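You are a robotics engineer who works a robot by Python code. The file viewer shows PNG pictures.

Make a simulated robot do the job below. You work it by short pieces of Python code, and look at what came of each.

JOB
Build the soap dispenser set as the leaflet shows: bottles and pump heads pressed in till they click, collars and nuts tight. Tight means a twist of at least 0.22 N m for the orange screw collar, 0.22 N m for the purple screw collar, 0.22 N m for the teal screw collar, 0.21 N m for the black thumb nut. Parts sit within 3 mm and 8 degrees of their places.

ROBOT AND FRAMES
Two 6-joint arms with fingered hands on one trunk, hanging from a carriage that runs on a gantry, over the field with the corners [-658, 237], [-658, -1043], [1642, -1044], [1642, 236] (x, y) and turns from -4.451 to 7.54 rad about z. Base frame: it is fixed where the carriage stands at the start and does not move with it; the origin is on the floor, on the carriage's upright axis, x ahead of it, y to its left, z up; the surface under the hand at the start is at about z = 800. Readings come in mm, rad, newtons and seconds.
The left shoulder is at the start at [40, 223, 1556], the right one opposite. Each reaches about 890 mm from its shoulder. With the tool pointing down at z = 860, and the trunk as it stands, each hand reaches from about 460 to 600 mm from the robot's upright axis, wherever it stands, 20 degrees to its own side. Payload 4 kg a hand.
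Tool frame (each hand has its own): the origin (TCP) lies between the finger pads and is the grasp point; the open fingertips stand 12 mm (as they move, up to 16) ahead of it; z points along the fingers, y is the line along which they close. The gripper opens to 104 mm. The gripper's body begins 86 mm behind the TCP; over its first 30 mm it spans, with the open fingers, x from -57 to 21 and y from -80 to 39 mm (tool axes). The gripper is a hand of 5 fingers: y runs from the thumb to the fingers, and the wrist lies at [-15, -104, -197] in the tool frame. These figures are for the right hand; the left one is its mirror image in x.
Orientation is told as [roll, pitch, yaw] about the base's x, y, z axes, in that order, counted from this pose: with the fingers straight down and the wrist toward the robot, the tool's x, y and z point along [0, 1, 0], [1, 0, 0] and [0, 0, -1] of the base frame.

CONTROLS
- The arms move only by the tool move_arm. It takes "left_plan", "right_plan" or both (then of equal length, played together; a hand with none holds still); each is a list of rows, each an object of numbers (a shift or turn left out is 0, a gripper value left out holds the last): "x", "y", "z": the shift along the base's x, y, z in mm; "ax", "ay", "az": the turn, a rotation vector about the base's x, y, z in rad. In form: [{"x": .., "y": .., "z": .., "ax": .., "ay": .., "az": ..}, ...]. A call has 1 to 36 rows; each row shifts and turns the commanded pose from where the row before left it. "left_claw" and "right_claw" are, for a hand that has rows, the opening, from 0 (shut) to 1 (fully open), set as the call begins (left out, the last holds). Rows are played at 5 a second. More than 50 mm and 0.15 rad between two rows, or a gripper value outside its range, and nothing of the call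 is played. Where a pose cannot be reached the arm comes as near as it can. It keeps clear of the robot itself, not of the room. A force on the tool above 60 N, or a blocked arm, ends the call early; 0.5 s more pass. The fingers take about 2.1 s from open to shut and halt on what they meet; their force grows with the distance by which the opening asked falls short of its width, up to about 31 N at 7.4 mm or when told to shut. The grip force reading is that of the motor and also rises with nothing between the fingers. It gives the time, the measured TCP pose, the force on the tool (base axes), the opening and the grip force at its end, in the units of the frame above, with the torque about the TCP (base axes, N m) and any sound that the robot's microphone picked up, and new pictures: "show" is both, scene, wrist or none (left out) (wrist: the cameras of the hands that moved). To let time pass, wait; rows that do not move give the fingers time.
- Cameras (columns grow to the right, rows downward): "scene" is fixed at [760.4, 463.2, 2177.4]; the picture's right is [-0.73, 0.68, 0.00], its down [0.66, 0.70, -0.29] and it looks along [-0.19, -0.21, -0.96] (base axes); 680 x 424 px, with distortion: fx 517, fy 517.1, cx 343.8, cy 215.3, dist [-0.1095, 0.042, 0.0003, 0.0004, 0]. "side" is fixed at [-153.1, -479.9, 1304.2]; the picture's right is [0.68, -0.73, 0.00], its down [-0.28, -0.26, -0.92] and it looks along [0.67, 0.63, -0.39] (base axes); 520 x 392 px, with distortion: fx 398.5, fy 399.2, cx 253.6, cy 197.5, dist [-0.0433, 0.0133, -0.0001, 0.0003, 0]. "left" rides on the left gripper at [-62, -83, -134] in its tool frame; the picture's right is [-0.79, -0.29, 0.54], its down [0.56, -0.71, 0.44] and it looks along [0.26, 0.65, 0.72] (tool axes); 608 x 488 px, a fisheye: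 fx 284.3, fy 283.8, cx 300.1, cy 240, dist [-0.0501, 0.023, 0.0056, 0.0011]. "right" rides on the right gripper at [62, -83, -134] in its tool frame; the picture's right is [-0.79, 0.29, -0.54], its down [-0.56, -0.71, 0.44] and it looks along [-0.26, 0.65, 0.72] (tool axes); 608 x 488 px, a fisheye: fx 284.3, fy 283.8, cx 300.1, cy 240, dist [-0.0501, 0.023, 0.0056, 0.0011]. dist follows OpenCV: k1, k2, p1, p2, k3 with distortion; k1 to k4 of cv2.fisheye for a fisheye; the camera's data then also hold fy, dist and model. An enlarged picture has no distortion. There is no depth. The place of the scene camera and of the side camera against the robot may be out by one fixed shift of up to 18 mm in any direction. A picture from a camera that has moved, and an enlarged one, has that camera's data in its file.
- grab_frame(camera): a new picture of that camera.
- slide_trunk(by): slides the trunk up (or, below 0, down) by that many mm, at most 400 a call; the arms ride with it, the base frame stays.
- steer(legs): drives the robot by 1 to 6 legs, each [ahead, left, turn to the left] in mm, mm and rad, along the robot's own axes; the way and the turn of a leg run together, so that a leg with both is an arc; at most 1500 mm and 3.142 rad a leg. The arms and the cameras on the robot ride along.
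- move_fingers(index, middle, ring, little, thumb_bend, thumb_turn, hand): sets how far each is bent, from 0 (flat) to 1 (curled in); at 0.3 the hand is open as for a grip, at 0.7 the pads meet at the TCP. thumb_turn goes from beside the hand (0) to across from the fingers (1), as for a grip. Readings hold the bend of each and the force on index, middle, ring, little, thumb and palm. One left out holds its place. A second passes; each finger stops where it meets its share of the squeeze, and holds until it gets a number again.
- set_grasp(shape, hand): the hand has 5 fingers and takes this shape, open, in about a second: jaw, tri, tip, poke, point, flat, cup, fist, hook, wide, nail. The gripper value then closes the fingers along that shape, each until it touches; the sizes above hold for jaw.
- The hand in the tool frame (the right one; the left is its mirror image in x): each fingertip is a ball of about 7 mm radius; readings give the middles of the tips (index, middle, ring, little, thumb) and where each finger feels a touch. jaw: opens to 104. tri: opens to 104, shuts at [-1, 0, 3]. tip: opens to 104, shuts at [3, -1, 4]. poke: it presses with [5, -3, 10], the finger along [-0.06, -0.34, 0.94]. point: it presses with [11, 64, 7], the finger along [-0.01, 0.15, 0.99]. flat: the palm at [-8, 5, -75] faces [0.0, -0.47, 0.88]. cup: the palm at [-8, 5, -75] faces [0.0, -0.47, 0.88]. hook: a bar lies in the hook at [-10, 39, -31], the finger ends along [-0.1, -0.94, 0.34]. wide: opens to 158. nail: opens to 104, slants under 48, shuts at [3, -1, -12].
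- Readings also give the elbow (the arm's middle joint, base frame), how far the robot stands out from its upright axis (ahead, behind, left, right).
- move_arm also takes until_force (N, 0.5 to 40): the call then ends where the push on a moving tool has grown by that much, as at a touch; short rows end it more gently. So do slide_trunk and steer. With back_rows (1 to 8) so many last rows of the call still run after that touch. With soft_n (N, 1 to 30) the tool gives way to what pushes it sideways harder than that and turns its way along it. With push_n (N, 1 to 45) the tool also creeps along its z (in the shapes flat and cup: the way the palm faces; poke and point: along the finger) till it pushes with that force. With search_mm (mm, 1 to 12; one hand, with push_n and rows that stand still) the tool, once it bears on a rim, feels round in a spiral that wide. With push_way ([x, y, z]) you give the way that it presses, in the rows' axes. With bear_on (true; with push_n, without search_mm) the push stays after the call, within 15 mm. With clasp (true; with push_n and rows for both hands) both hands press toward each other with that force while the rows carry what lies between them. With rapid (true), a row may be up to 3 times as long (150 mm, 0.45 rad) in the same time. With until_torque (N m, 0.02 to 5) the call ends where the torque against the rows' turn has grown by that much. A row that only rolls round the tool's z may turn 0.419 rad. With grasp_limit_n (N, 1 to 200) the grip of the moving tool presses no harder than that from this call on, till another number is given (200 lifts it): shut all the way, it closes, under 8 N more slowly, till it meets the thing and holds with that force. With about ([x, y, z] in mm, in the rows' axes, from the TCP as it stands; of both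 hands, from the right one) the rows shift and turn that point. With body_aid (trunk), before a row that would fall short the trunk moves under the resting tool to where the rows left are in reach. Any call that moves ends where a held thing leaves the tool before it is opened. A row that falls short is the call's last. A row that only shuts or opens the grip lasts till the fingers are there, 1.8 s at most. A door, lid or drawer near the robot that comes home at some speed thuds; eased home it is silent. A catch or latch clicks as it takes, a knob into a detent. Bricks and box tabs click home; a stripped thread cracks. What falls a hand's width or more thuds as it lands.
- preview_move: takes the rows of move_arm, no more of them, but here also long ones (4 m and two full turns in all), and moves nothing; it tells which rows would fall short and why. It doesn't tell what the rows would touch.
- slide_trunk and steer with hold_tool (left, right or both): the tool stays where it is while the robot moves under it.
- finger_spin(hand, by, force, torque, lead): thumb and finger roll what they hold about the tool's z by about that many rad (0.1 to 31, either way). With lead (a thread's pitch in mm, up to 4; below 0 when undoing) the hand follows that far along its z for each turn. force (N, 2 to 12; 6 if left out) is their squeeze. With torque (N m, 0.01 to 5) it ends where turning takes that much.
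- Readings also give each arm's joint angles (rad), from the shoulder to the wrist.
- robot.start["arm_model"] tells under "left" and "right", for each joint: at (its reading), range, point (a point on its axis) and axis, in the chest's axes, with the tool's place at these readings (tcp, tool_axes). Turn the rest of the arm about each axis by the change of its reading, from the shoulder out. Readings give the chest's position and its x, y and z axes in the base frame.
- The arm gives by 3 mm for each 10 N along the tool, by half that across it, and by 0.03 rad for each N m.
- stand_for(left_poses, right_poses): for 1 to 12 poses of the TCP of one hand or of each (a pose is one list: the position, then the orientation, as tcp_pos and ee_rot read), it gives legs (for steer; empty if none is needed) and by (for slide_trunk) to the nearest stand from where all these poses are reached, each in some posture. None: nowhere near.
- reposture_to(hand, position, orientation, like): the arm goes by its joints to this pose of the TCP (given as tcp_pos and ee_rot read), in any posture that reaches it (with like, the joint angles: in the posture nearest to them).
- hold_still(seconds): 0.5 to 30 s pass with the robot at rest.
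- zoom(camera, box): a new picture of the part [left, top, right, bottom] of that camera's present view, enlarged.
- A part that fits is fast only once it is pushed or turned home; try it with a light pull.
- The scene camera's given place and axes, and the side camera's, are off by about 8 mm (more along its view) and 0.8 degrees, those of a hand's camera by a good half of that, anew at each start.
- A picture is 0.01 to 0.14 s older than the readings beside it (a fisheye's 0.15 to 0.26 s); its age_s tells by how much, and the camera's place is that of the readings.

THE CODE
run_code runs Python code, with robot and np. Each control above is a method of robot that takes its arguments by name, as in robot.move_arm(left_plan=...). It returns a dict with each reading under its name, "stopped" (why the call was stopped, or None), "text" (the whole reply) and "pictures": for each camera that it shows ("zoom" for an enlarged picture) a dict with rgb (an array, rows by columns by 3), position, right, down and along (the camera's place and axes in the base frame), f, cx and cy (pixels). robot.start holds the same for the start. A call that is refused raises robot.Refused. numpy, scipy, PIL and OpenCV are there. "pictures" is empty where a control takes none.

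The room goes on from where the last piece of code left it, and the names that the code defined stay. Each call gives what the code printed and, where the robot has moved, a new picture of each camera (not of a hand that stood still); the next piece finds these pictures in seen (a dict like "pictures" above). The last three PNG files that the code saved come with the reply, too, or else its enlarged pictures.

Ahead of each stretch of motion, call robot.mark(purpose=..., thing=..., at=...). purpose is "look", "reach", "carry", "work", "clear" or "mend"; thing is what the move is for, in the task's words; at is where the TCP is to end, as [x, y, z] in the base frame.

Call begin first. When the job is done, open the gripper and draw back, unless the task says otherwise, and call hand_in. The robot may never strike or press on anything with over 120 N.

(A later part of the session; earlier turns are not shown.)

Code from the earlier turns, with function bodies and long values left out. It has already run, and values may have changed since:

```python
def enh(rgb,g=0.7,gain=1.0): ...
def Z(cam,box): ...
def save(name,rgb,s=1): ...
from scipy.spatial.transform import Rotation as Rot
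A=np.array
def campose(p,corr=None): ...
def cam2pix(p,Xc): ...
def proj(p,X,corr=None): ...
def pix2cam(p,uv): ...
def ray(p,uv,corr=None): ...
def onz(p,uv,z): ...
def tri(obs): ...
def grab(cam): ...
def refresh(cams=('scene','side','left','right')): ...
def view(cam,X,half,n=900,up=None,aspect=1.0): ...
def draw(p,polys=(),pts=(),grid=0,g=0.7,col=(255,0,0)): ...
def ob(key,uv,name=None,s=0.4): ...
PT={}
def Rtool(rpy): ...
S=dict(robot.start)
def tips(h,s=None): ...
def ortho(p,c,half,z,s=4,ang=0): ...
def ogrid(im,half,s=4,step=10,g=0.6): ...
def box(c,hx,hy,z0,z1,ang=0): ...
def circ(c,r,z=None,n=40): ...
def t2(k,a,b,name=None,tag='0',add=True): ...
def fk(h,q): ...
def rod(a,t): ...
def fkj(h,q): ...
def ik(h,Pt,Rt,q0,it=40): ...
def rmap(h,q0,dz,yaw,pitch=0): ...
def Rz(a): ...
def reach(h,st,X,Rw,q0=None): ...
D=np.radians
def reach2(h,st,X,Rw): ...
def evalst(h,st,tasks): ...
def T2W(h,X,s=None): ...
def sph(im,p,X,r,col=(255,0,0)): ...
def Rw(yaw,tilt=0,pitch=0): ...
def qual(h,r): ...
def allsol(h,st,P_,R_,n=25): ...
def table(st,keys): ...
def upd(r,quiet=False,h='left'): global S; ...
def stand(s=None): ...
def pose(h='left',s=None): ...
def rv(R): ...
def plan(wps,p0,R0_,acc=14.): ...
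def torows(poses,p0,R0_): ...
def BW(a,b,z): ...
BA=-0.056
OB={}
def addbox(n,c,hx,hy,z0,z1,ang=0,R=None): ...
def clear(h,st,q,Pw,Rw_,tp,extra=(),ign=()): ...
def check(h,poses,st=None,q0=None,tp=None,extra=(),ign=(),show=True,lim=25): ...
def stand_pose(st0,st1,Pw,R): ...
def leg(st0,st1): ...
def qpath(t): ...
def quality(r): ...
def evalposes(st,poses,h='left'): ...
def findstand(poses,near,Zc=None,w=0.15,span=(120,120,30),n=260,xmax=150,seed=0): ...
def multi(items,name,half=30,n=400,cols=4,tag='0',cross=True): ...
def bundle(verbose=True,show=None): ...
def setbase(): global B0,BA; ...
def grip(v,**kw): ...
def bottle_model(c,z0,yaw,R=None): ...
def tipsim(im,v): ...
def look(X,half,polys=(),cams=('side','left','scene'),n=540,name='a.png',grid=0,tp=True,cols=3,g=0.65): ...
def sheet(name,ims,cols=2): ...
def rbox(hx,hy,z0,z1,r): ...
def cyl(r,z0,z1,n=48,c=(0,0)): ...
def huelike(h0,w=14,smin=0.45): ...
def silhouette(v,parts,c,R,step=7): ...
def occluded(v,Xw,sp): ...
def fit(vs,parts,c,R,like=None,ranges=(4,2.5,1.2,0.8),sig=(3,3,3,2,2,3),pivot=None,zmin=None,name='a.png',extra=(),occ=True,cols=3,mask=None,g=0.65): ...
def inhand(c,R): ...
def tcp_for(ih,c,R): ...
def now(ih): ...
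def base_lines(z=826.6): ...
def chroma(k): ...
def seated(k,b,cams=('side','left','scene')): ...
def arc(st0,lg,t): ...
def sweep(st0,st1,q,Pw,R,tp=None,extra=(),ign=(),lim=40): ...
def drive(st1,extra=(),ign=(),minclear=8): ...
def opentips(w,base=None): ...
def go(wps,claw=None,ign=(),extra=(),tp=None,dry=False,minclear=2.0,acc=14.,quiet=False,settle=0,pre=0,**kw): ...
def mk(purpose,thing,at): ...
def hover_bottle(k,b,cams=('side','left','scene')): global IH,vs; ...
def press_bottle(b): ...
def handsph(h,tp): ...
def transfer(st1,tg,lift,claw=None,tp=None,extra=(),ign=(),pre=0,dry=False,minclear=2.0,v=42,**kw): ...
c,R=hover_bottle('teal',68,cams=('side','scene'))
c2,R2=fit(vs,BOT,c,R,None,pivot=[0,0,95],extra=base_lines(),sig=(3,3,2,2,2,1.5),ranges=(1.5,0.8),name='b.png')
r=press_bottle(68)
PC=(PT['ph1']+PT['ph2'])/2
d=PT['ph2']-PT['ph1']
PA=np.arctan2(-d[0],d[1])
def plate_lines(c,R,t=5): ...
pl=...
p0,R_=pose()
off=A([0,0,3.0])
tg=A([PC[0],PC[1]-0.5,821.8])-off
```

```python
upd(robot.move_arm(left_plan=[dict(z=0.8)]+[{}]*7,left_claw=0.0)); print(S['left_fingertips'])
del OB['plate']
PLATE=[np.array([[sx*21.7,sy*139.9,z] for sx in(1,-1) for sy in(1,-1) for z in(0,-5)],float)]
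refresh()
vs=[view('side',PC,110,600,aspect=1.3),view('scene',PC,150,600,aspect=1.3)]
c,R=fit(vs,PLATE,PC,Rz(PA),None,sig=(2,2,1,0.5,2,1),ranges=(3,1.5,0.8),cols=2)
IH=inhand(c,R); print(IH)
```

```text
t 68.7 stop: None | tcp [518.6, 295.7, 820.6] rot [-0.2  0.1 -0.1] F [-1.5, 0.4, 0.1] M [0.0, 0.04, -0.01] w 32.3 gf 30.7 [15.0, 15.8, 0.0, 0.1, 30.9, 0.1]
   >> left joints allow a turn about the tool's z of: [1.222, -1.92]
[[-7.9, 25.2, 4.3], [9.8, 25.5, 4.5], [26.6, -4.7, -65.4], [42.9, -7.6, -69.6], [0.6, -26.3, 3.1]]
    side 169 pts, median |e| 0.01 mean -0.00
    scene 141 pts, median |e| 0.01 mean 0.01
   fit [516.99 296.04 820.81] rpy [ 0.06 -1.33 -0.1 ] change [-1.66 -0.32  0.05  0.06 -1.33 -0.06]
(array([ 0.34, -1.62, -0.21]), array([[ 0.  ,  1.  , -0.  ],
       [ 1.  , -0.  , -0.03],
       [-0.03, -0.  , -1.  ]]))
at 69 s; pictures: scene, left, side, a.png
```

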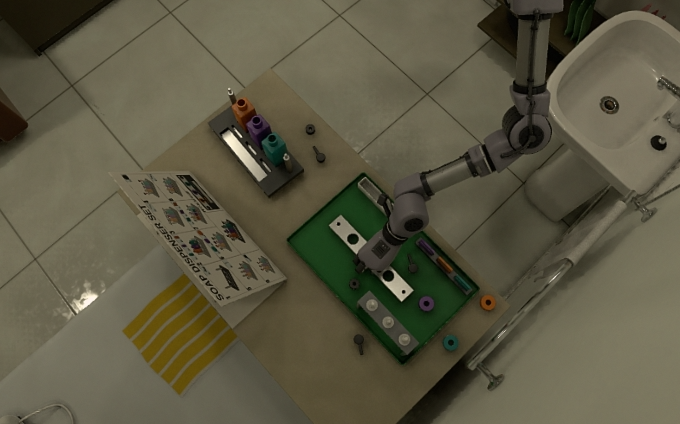

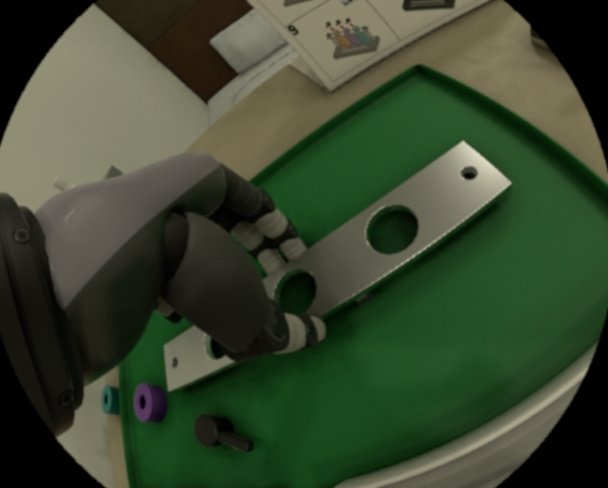

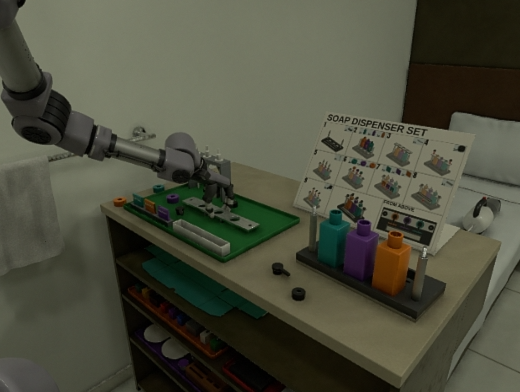

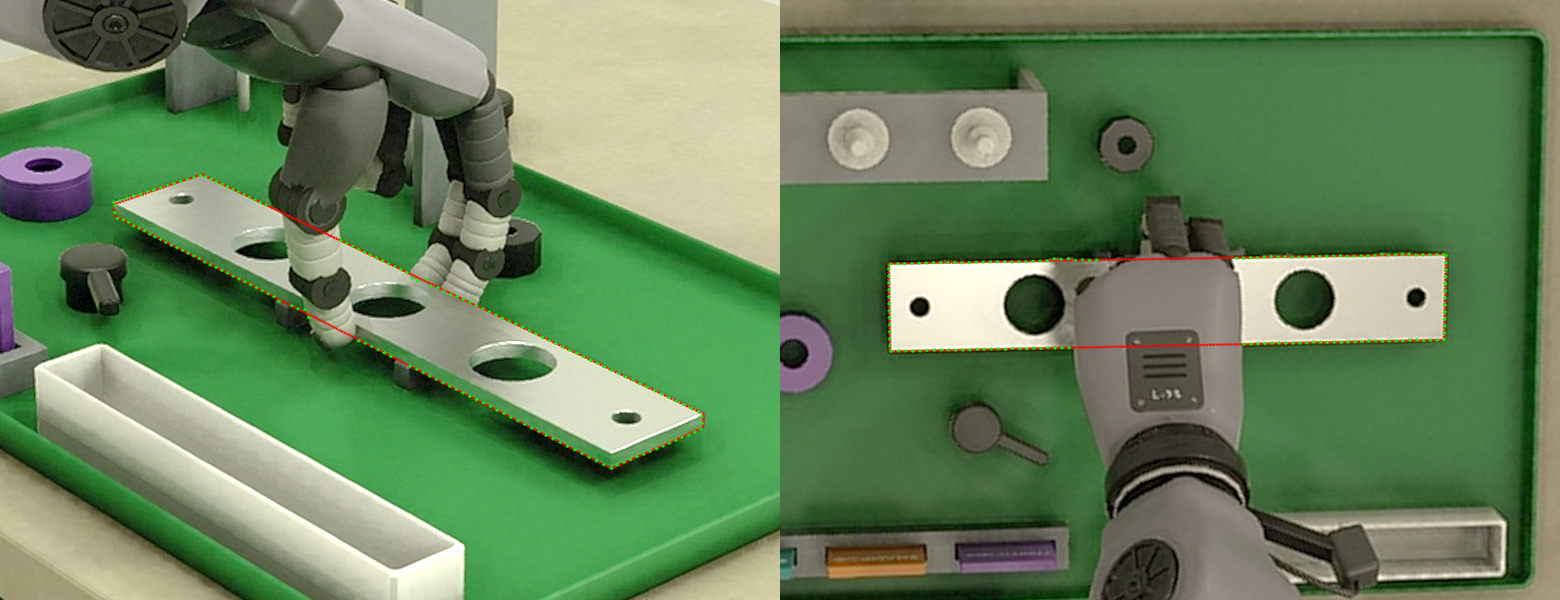

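```python
HP=[((y,x,2),3.5) for x in(-19,19) for y in np.linspace(-137,137,12)]
pt,Rt=tcp_for(IH,BW(0,0,953),Rz(BA)); p0,R_=pose()
mk('carry','top plate',pt-[0,0,29])
wps=[(p0+[0,-10,150],R_,35,80),(pt+[0,0,22],Rt,42,18),(pt,Rt,9)]
go(wps,extra=HP,ign=('gtray','table'),settle=1)
refresh(); c,R=now(IH)
vs=[view('side',c,120,600,aspect=1.35),view('scene',c,150,600,aspect=1.35)]
c,R=fit(vs,PLATE,c,R,None,sig=(3,3,3,2,3,2),ranges=(6,4,2,1.2),cols=2,extra=base_lines())
print(Rz(-BA)@(c-BW(0,0,0)),np.degrees(Rot.from_matrix(Rz(-BA)@R).as_euler('xyz')))
```

```text
left 20 rows; unreachable [] margins [0.63 0.29 0.68 2.39 0.63 1.78] min|q6| 0.61 max dq 0.19 near: {'tealN': (5.6, 'held', 19), 'purpleN': (5.7, 'hand27', 19), 'orangeN': (6.1, 'held', 19), 'postL': (10.9, 'held', 19), 'postR': (11.9, 'held', 19), 'purple': (21.6, 'hand15', 19)}
t 73.3 stop: None | tcp [508.6, -156.4, 951.7] rot [ 0.   1.3 -2.9] F [0.4, -0.3, -1.8] M [0.01, 0.0, -0.02] w 31.2 gf 31.1 [14.8, 15.7, 0.0, 0.0, 30.4, 0.0]
   >> left joints allow a turn about the tool's z of: [1.92, -1.047]
   off target [ 1.39 -0.4  -1.05] [ 0.22 -0.14  0.33]
    side 185 pts, median |e| 0.02 mean -0.00
    scene 112 pts, median |e| 0.22 mean 0.05
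   fit [ 505.19 -155.66  951.98] rpy [ 0.4  -0.23  0.22] change [-1.82  0.32  0.04  0.17 -0.1   3.14]
[ -0.42  -0.12 951.98] [ 0.4  -0.23  3.47]
at 73 s; pictures: scene, left, side, a.png
```

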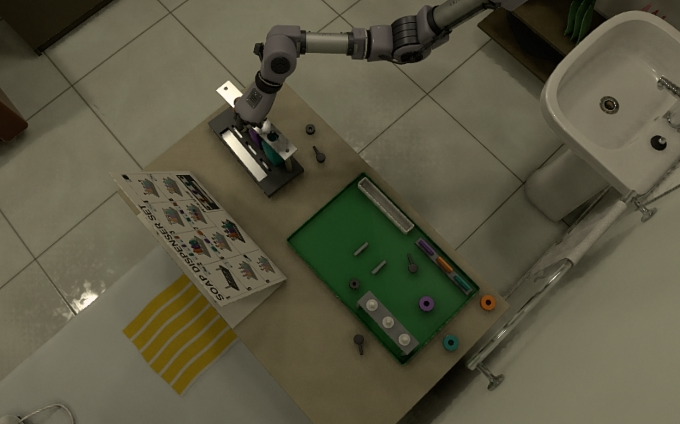

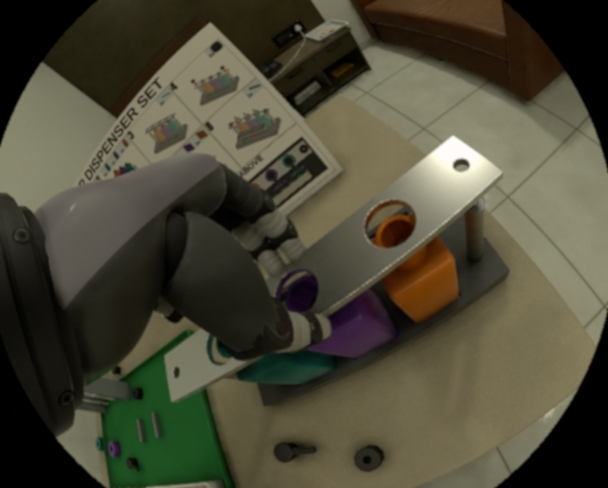

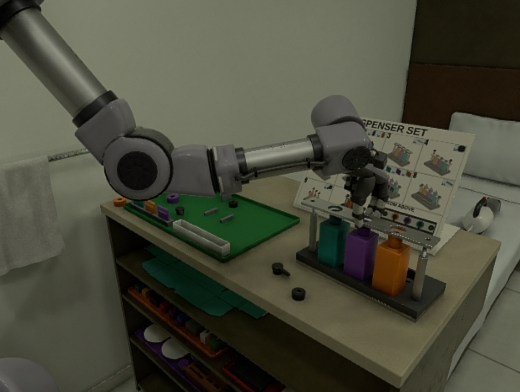

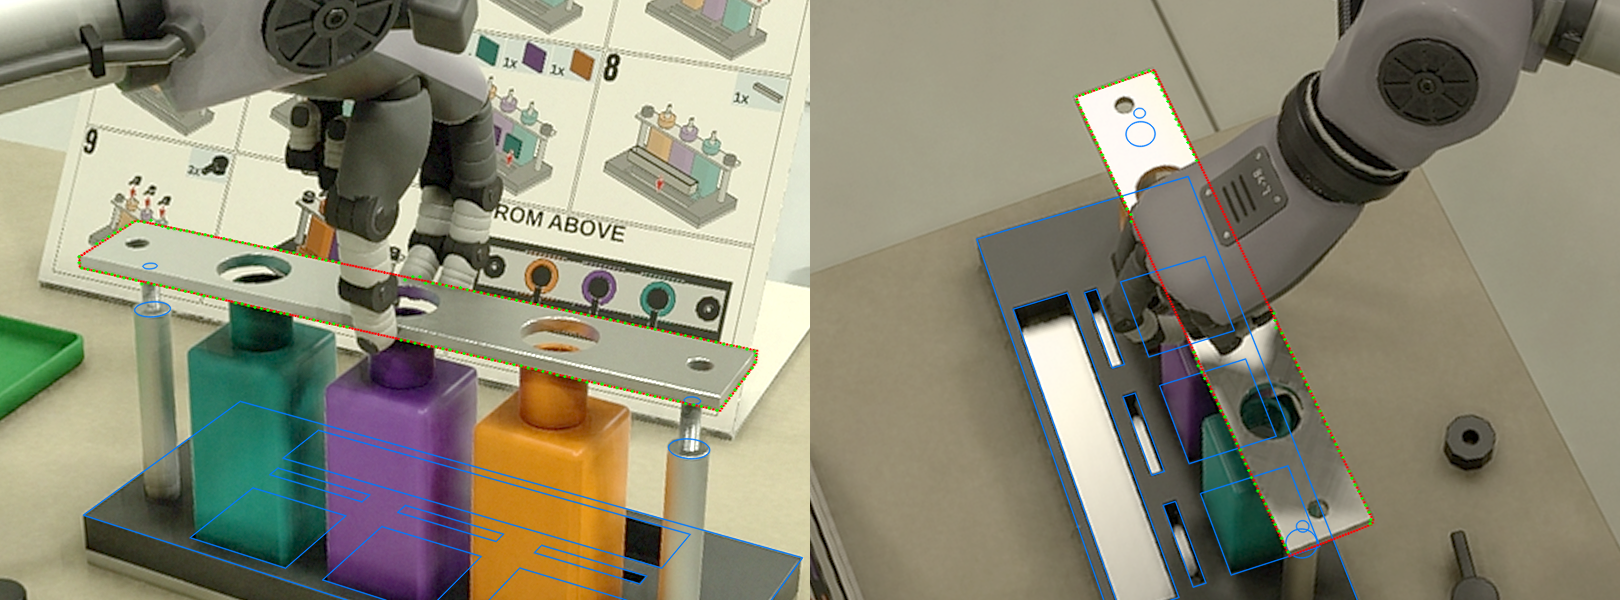

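```python
IH=inhand(c,R)
pt,Rt=tcp_for(IH,BW(0,0,950.3),Rz(BA))
go([(pt,Rt,5)],extra=HP,settle=2,minclear=0,acc=4)
def plate_meas():
    global vs
    refresh(); c,R=now(IH)
    vs=[view(cm,c+R@[0,b,0],45,500) for cm in('side','scene') for b in(110,-110)]
    c,R=fit(vs,PLATE,c,R,None,sig=(3,3,3,2,3,2),ranges=(4,2,1.0),cols=2,extra=base_lines())
    for b in(125,-125): print('hole',b,Rz(-BA)@(c+R@[0,b,-5]-BW(0,b,939.7)))
    print(Rz(-BA)@(c-BW(0,0,0)),np.degrees(Rot.from_matrix(Rz(-BA)@R).as_euler('xyz'))); return c,R
c,R=plate_meas(); print(S['left_fingertips'])
```

```text
left 5 rows; unreachable [] margins [1.65 0.29 1.17 2.39 0.8  2.33] min|q6| 1.19 max dq 0.01 near: {'postL': (5.2, 'held', 4), 'postR': (8.9, 'held', 4), 'orangeN': (4.2, 'held', 0), 'purple': (19.3, 'hand11', 4), 'purpleN': (2.3, 'held', 4), 'tealN': (1.6, 'held', 4), 'teal': (24.6, 'held', 4)}
t 74.8 stop: None | tcp [507.5, -156.2, 952.0] rot [-0.4  1.7 -6.4] F [-0.4, -0.5, -1.6] M [0.0, 0.0, -0.01] w 31.5 gf 30.6 [14.5, 17.3, 0.0, 0.0, 31.7, 0.0]
   >> left joints allow a turn about the tool's z of: [1.92, -1.222]
   off target [-1.48  0.31  1.99] [ 0.02  0.13 -0.01]
    side 147 pts, median |e| 0.07 mean -0.02
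    side 123 pts, median |e| 0.07 mean -0.07
    scene 145 pts, median |e| 0.09 mean -0.01
    scene 130 pts, median |e| 0.16 mean 0.12
   fit [ 506.04 -153.83  950.76] rpy [-0.58  0.49 -6.2 ] change [ 1.9   1.42 -1.54 -0.57  0.41 -2.93]
hole 125 [6.7  1.54 4.79]
hole -125 [-6.15  1.88  7.33]
[  0.32   1.76 950.76] [-0.58  0.49 -2.95]
[[-7.9, 25.2, 4.3], [10.0, 24.8, 3.7], [26.9, -4.3, -65.7], [42.9, -7.6, -69.6], [0.4, -26.8, 3.2]]
at 75 s; pictures: scene, left, side, a.png
```

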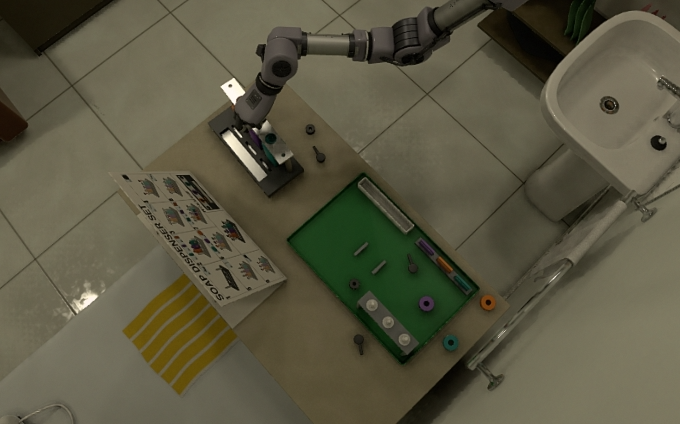

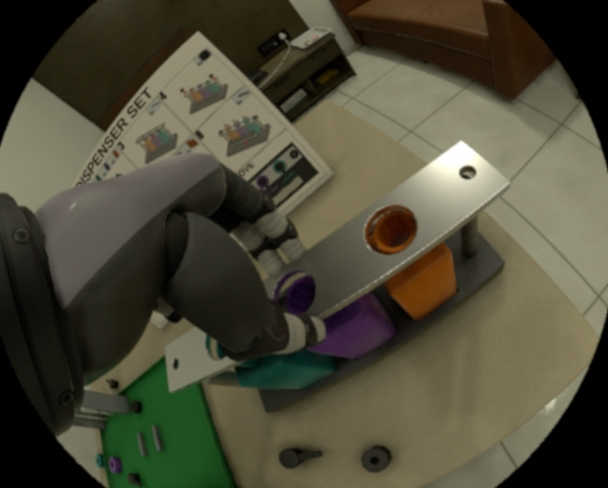

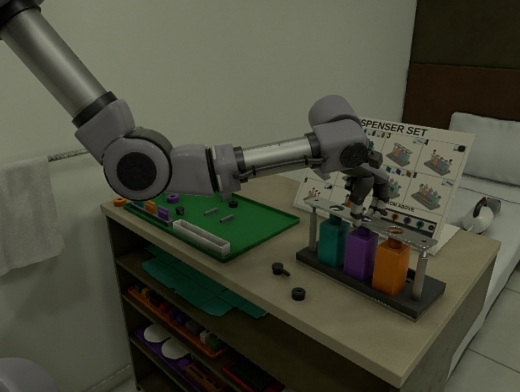

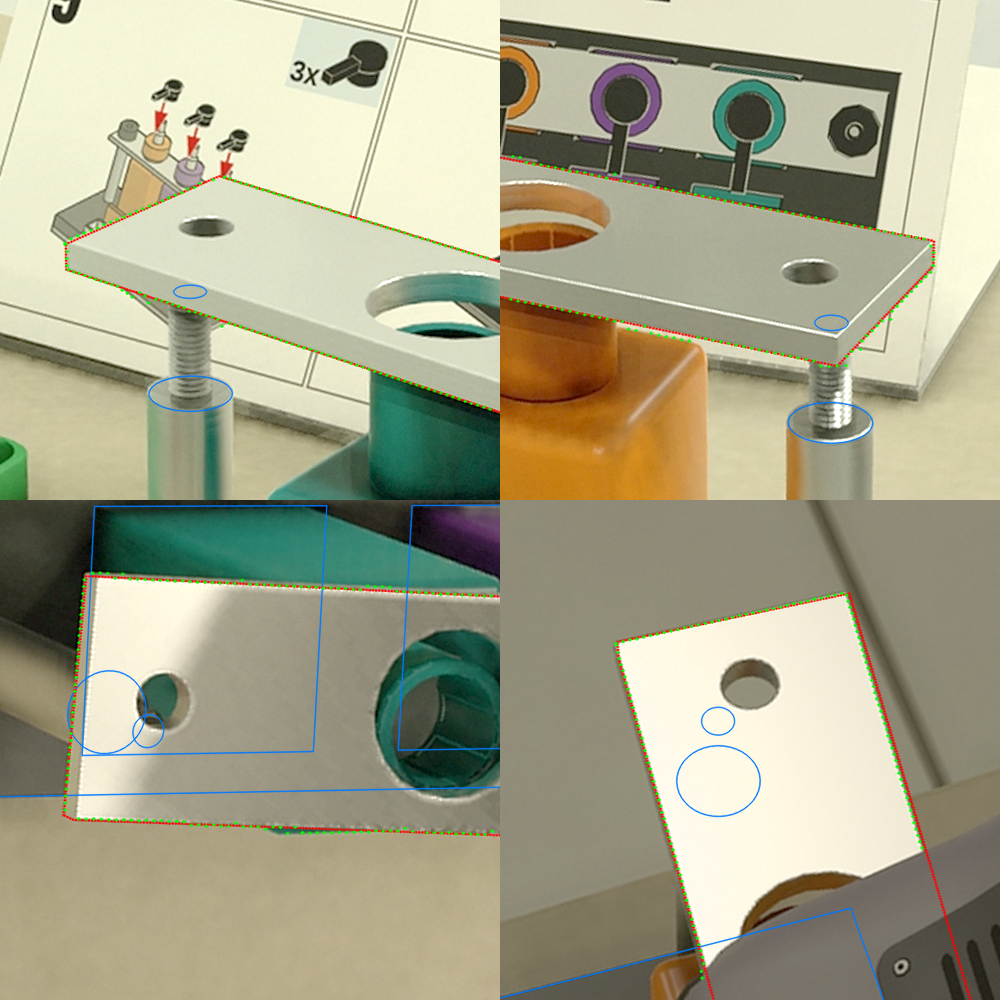

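```python
IH=inhand(c,R)
upd(robot.hold_still(seconds=1.0))
c,R=plate_meas()
```

```text
t 75.8 stop: None | tcp [507.5, -156.2, 952.1] rot [-0.4  1.5 -6.4] F [-0.1, -0.3, -1.8] M [-0.02, 0.0, 0.03] w 31.5 gf 31.4 [14.9, 16.0, 0.1, 0.1, 30.8, 0.0]
    side 157 pts, median |e| 0.06 mean -0.01
    side 131 pts, median |e| 0.08 mean -0.03
    scene 142 pts, median |e| 0.11 mean 0.01
    scene 131 pts, median |e| 0.13 mean 0.12
   fit [ 505.81 -154.4   951.  ] rpy [-0.55  0.42 -5.01] change [-0.23 -0.57  0.14  0.04  0.04  1.19]
hole 125 [3.93 1.06 5.1 ]
hole -125 [-3.75  1.19  7.49]
[  0.13   1.17 951.  ] [-0.55  0.42 -1.77]
at 76 s; pictures: scene, side, a.png
```

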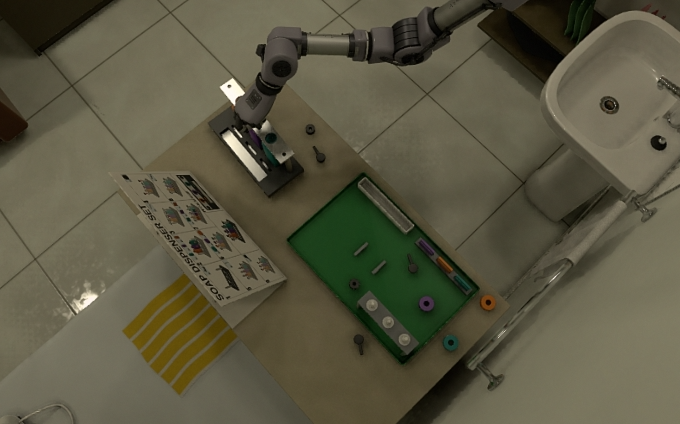

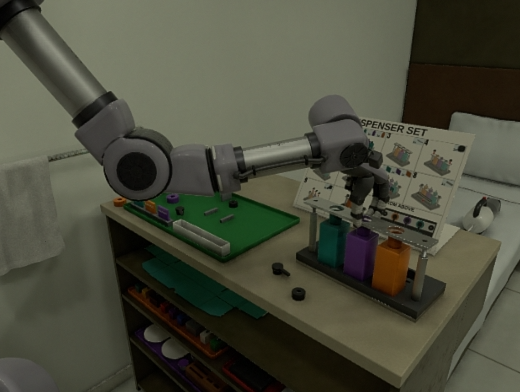

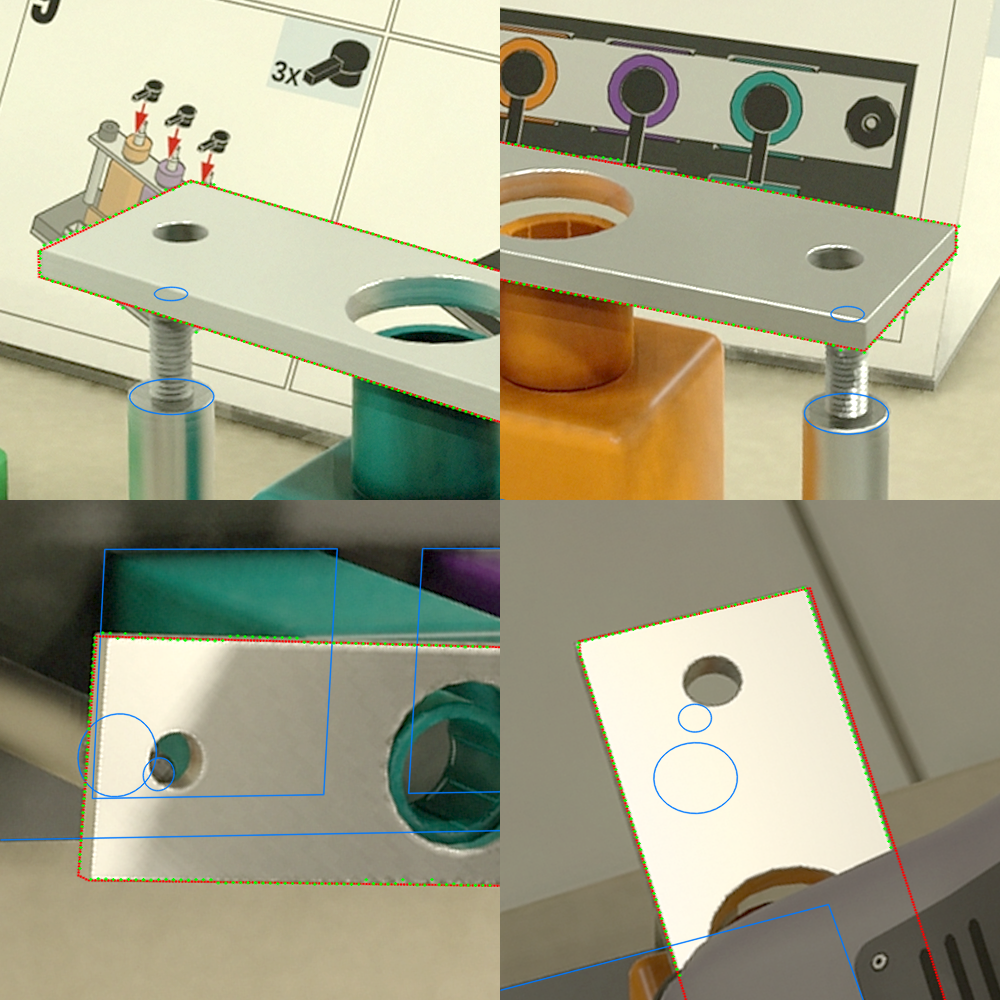

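```python
IH=inhand(c,R)
upd(robot.hold_still(seconds=0.8))
c,R=plate_meas()
```

```text
t 76.6 stop: None | tcp [507.5, -156.2, 952.1] rot [-0.4  1.5 -6.4] F [0.7, 0.6, -1.6] M [0.02, -0.02, 0.0] w 31.5 gf 31.0 [14.9, 15.9, 0.0, 0.0, 30.9, 0.0]
    side 154 pts, median |e| 0.06 mean 0.00
    side 124 pts, median |e| 0.06 mean -0.03
    scene 141 pts, median |e| 0.14 mean 0.03
    scene 131 pts, median |e| 0.13 mean 0.12
   fit [ 505.86 -154.42  950.91] rpy [-0.49  0.42 -5.02] change [ 0.04 -0.01 -0.09  0.06 -0.01 -0.01]
hole 125 [3.99 1.06 5.14]
hole -125 [-3.73  1.19  7.28]
[  0.17   1.16 950.91] [-0.49  0.42 -1.77]
at 77 s; pictures: scene, side, a.png
```

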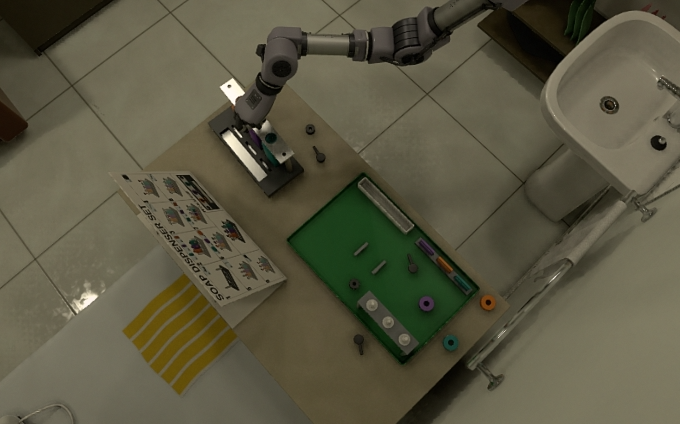

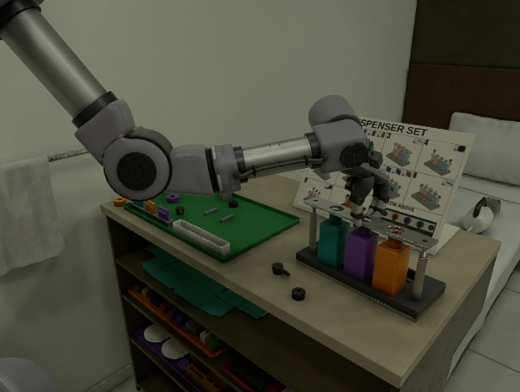

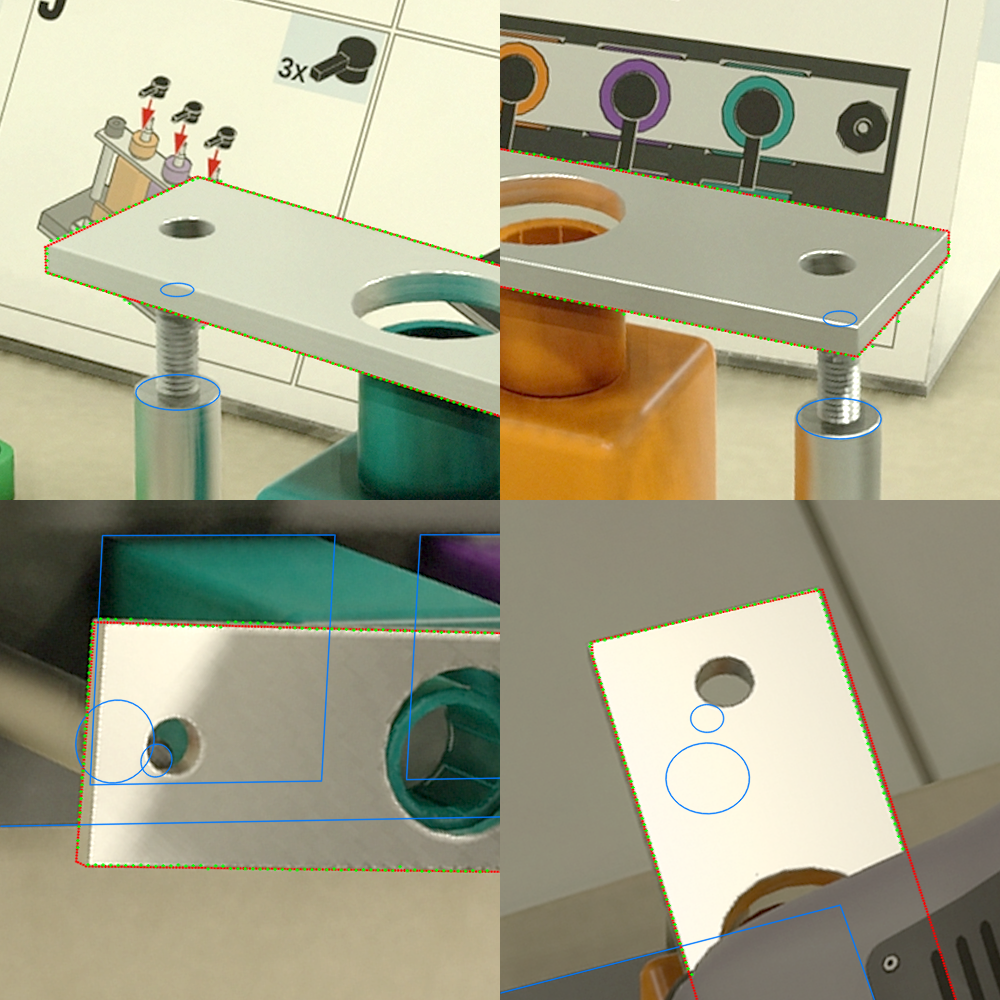

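```python
IH=inhand(c,R)
pt,Rt=tcp_for(IH,BW(0,0,949.5),Rz(BA))
go([(pt,Rt,2)],extra=HP,settle=3,minclear=-1,acc=1)
c,R=plate_meas()
```

```text
left 6 rows; unreachable [] margins [1.65 0.29 1.17 2.39 0.8  2.35] min|q6| 1.20 max dq 0.01 near: {'postL': (7.2, 'held', 2), 'postR': (9.6, 'held', 1), 'orangeN': (4.6, 'held', 4), 'purple': (19.9, 'hand11', 5), 'purpleN': (3.8, 'held', 5), 'tealN': (3.3, 'held', 5)}
t 78.5 stop: None | tcp [507.3, -157.1, 951.3] rot [ 0.   1.4 -5. ] F [0.5, 0.2, -1.5] M [0.0, 0.01, 0.02] w 31.5 gf 31.2 [15.0, 15.9, 0.1, 0.0, 30.9, 0.1]
   >> left joints allow a turn about the tool's z of: [1.92, -1.222]
   off target [-0.01  0.21  0.61] [-0.07  0.3  -0.35]
    side 152 pts, median |e| 0.06 mean -0.00
    side 129 pts, median |e| 0.07 mean -0.02
    scene 136 pts, median |e| 0.26 mean -0.07
    scene 132 pts, median |e| 0.18 mean 0.11
   fit [ 505.27 -155.96  950.36] rpy [-0.21  0.16 -3.53] change [-0.35 -0.61  0.25 -0.12 -0.13  0.07]
hole 125 [ 0.28 -0.43  5.21]
hole -125 [-0.96 -0.43  6.12]
[ -0.33  -0.41 950.36] [-0.21  0.16 -0.28]
at 79 s; pictures: scene, side, a.png
```

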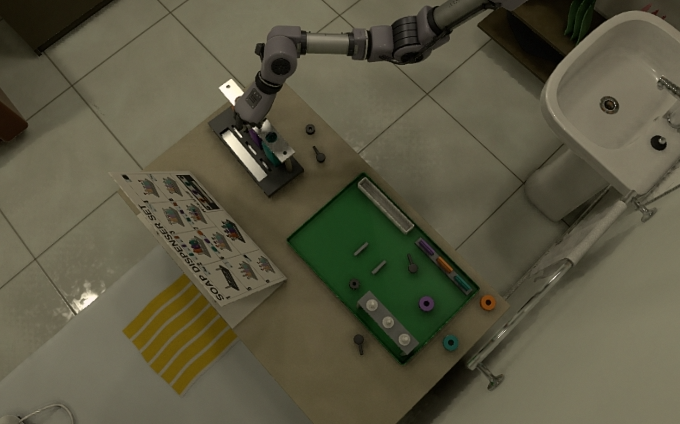

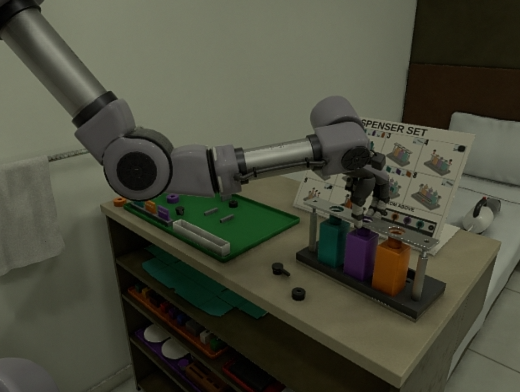

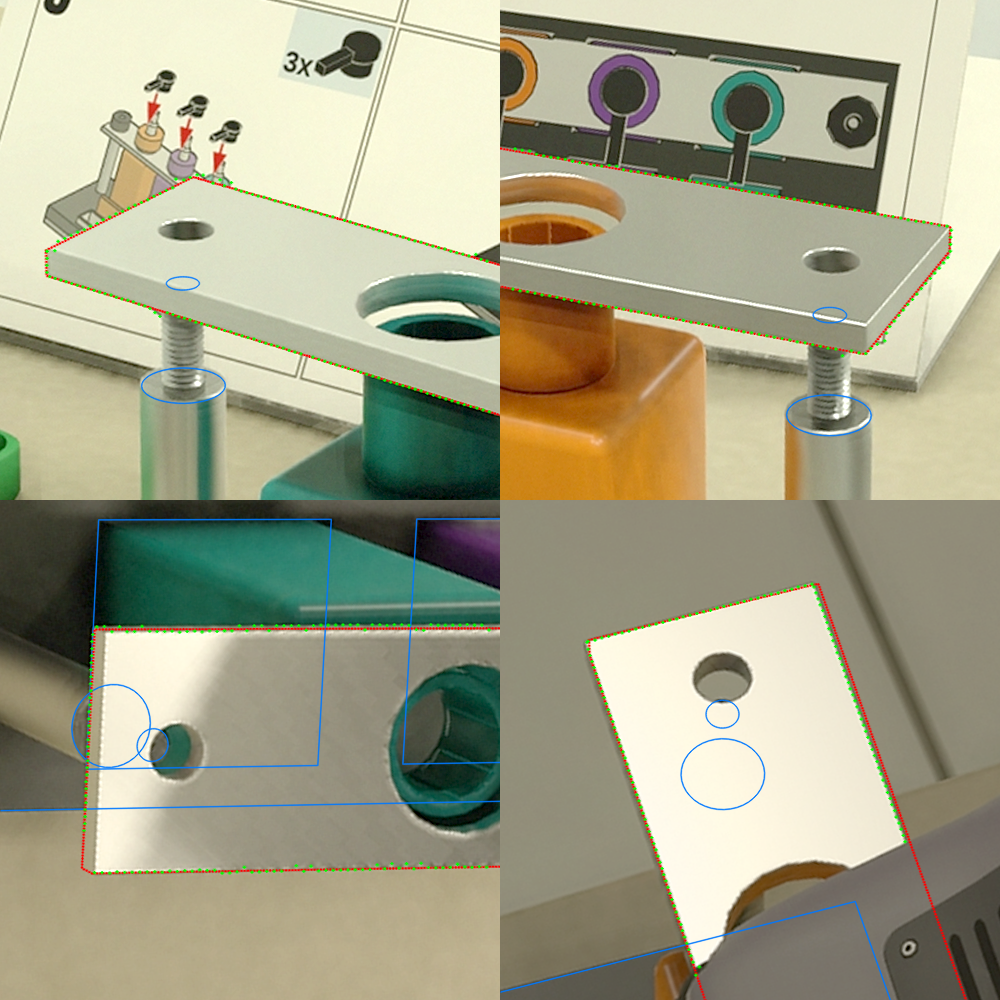

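```python
IH=inhand(c,R)
p1,Rt=tcp_for(IH,BW(0,0,946.5),Rz(BA)); p2,_=tcp_for(IH,BW(0,0,923.5),Rz(BA))
go([(p1,Rt,2,1),(p2,Rt,4)],minclear=-9,acc=2,until_force=4)
c,R=plate_meas()
```

```text
left 8 rows; unreachable [] margins [1.64 0.29 1.1  2.38 0.81 2.31] min|q6| 1.13 max dq 0.01 near: {'purple': (-4.2, 'hand27', 7), 'purpleN': (4.0, 'hand27', 2), 'tealN': (21.1, 'hand25', 7)}
t 80.8 stop: stopped in row 8 (left hand): the force on the tool changed by as much as was asked; the commanded pose now lies on the row's line, as far along as the tool got | tcp [510.0, -156.9, 927.2] rot [ 0.3  1.  -4.4] F [0.5, 0.3, -1.6] M [0.0, -0.03, 0.0] w 31.5 gf 30.8 [14.3, 16.7, 0.1, 0.0, 30.1, 0.0]
   >> left joints allow a turn about the tool's z of: [1.745, -1.047] / stopped in row 8 (left hand): the force on the tool changed by as much as was asked; the commanded pose now lies on the row's line, as far along as the tool got
   off target [ 2.34 -0.2   2.76] [ 0.11 -0.32  0.34]
    side 124 pts, median |e| 0.28 mean 0.05
    side 60 pts, median |e| 0.33 mean -0.33
    scene 108 pts, median |e| 0.10 mean 0.05
    scene 131 pts, median |e| 0.15 mean 0.15
   fit [ 506.17 -153.13  929.02] rpy [ 0.07 -1.36 -3.21] change [-1.79  2.64  2.77 -0.11 -1.04 -0.3 ]
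hole 125 [  0.45   2.47 -15.52]
hole -125 [  0.62   2.47 -15.83]
[  0.41   2.46 929.02] [ 0.07 -1.36  0.04]
at 81 s; pictures: scene, left, side, a.png
```

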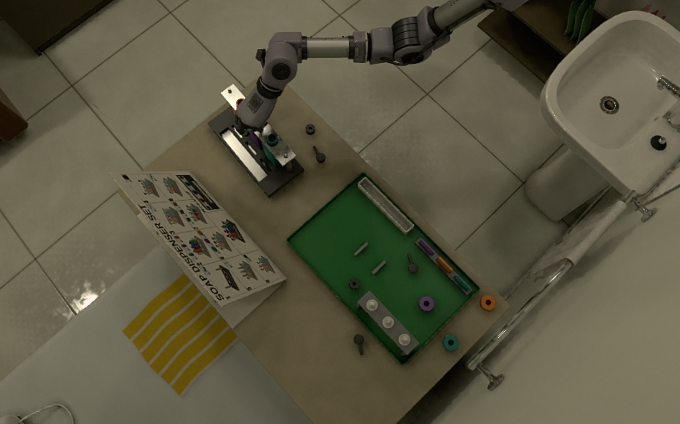

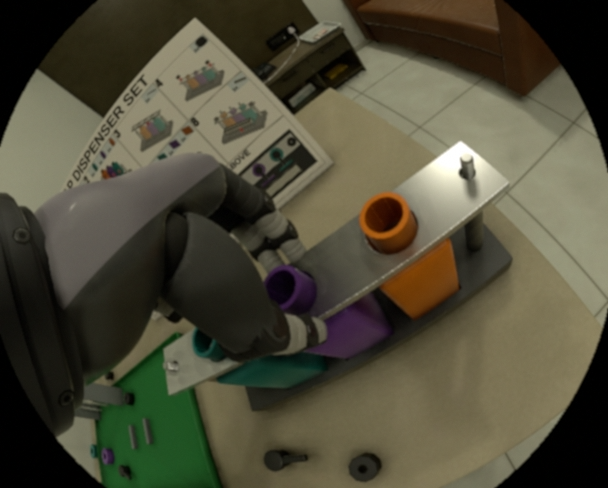

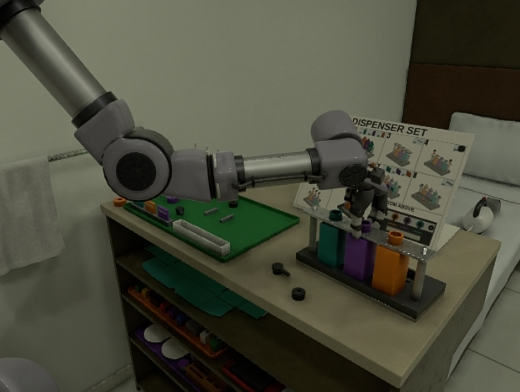

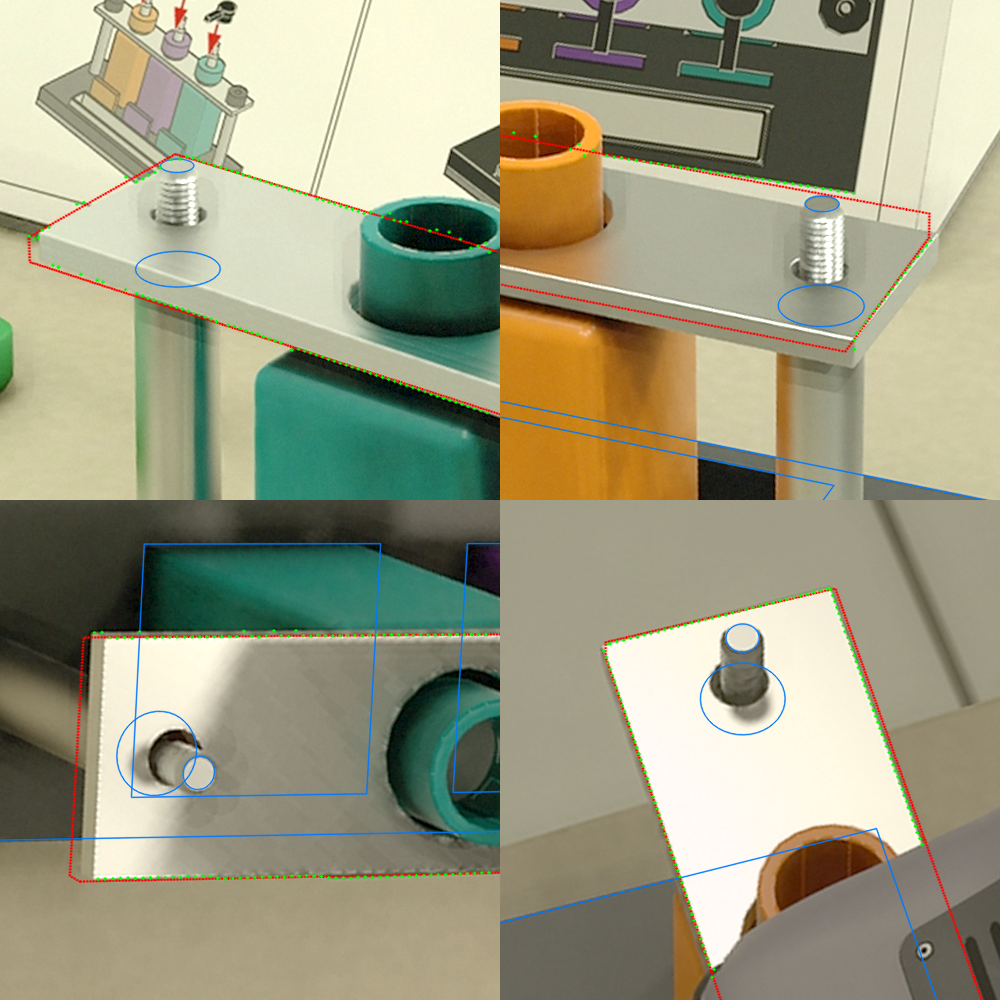

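```python
p0,R_=pose(); mk('clear','top plate',p0)
grip(0.6)
addbox('plate',BW(0,0,0),21.7,140,919,924.2,BA)
refresh()
vs=[view(cm,BW(0,b,924),45,500) for cm in('side','scene') for b in(110,-110)]
c,R=fit(vs,PLATE,BW(0,0,924.15),Rz(BA),None,sig=(1,1,2,1,1,1),ranges=(1.5,1.0),cols=2,extra=base_lines())
print(Rz(-BA)@(c-BW(0,0,0)),np.degrees(Rot.from_matrix(Rz(-BA)@R).as_euler('xyz')))
ys=[-90,-70,-50,-30,-10,10,30]
for st in (stand(),(-100,-10,D(-50),1400),(-130,-40,D(-45),1400)):
  print(np.round(st,2),ys)
  for k,P_ in (('nutA',[383,-93,813]),('nutB',[596,318,817]),('postR',BW(0,-125,945)),('postL',BW(0,125,945))):
    print('  ',k,A([evalposes(st,[(A(P_,float),Rw(y))])[0] for y in ys]))
```

```text
t 82.5 stop: None | tcp [510.0, -156.9, 927.3] rot [ 0.4  1.1 -4.4] F [0.3, 0.0, 0.7] M [-0.01, -0.01, -0.02] w 63.0 gf 0.1 [0.0, 0.0, 0.0, 0.1, 0.0, 0.0]
   >> left joints allow a turn about the tool's z of: [1.745, -1.047]
   tips [[-9.5, 38.6, 4.0], [9.6, 37.9, 4.5], [26.1, -6.1, -56.0], [42.2, -10.4, -61.5], [0.0, -40.0, 3.2]]
    side 141 pts, median |e| 0.06 mean -0.02
    side 122 pts, median |e| 0.05 mean -0.02
    scene 146 pts, median |e| 0.17 mean -0.02
    scene 130 pts, median |e| 0.12 mean 0.08
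   fit [ 505.06 -154.69  925.59] rpy [-0.02 -1.07 -3.63] change [-0.56  0.87  1.44 -0.09 -1.07 -0.38]
[ -0.61   0.84 925.59] [-0.02 -1.07 -0.38]
[-158.     10.7    -0.65 1400.8 ] [-90, -70, -50, -30, -10, 10, 30]
   nutA [0.54 0.48 0.4  0.31 0.24 0.2  0.17]
   nutB [-0.3  -0.3  -0.3  -0.3   0.17  0.29  0.33]
   postR [ 0.02  0.32  0.26  0.2   0.15  0.13 -0.3 ]
   postL [0.56 0.6  0.6  0.6  0.55 0.47 0.42]
[-100.    -10.     -0.87 1400.  ] [-90, -70, -50, -30, -10, 10, 30]
   nutA [0.6  0.6  0.55 0.44 0.35 0.29 0.26]
   nutB [-0.3  -0.3   0.03  0.12  0.05  0.22  0.43]
   postR [0.6  0.53 0.44 0.35 0.29 0.25 0.23]
   postL [0.38 0.37 0.41 0.49 0.56 0.52 0.34]
[-130.    -40.     -0.79 1400.  ] [-90, -70, -50, -30, -10, 10, 30]
   nutA [0.6  0.6  0.6  0.49 0.4  0.33 0.29]
   nutB [-0.3  -0.3  -0.3  -0.03  0.09  0.21  0.37]
   postR [0.57 0.52 0.43 0.35 0.28 0.25 0.23]
   postL [0.49 0.5  0.54 0.59 0.6  0.58 0.41]
at 82 s; pictures: scene, left, side, a.png
```

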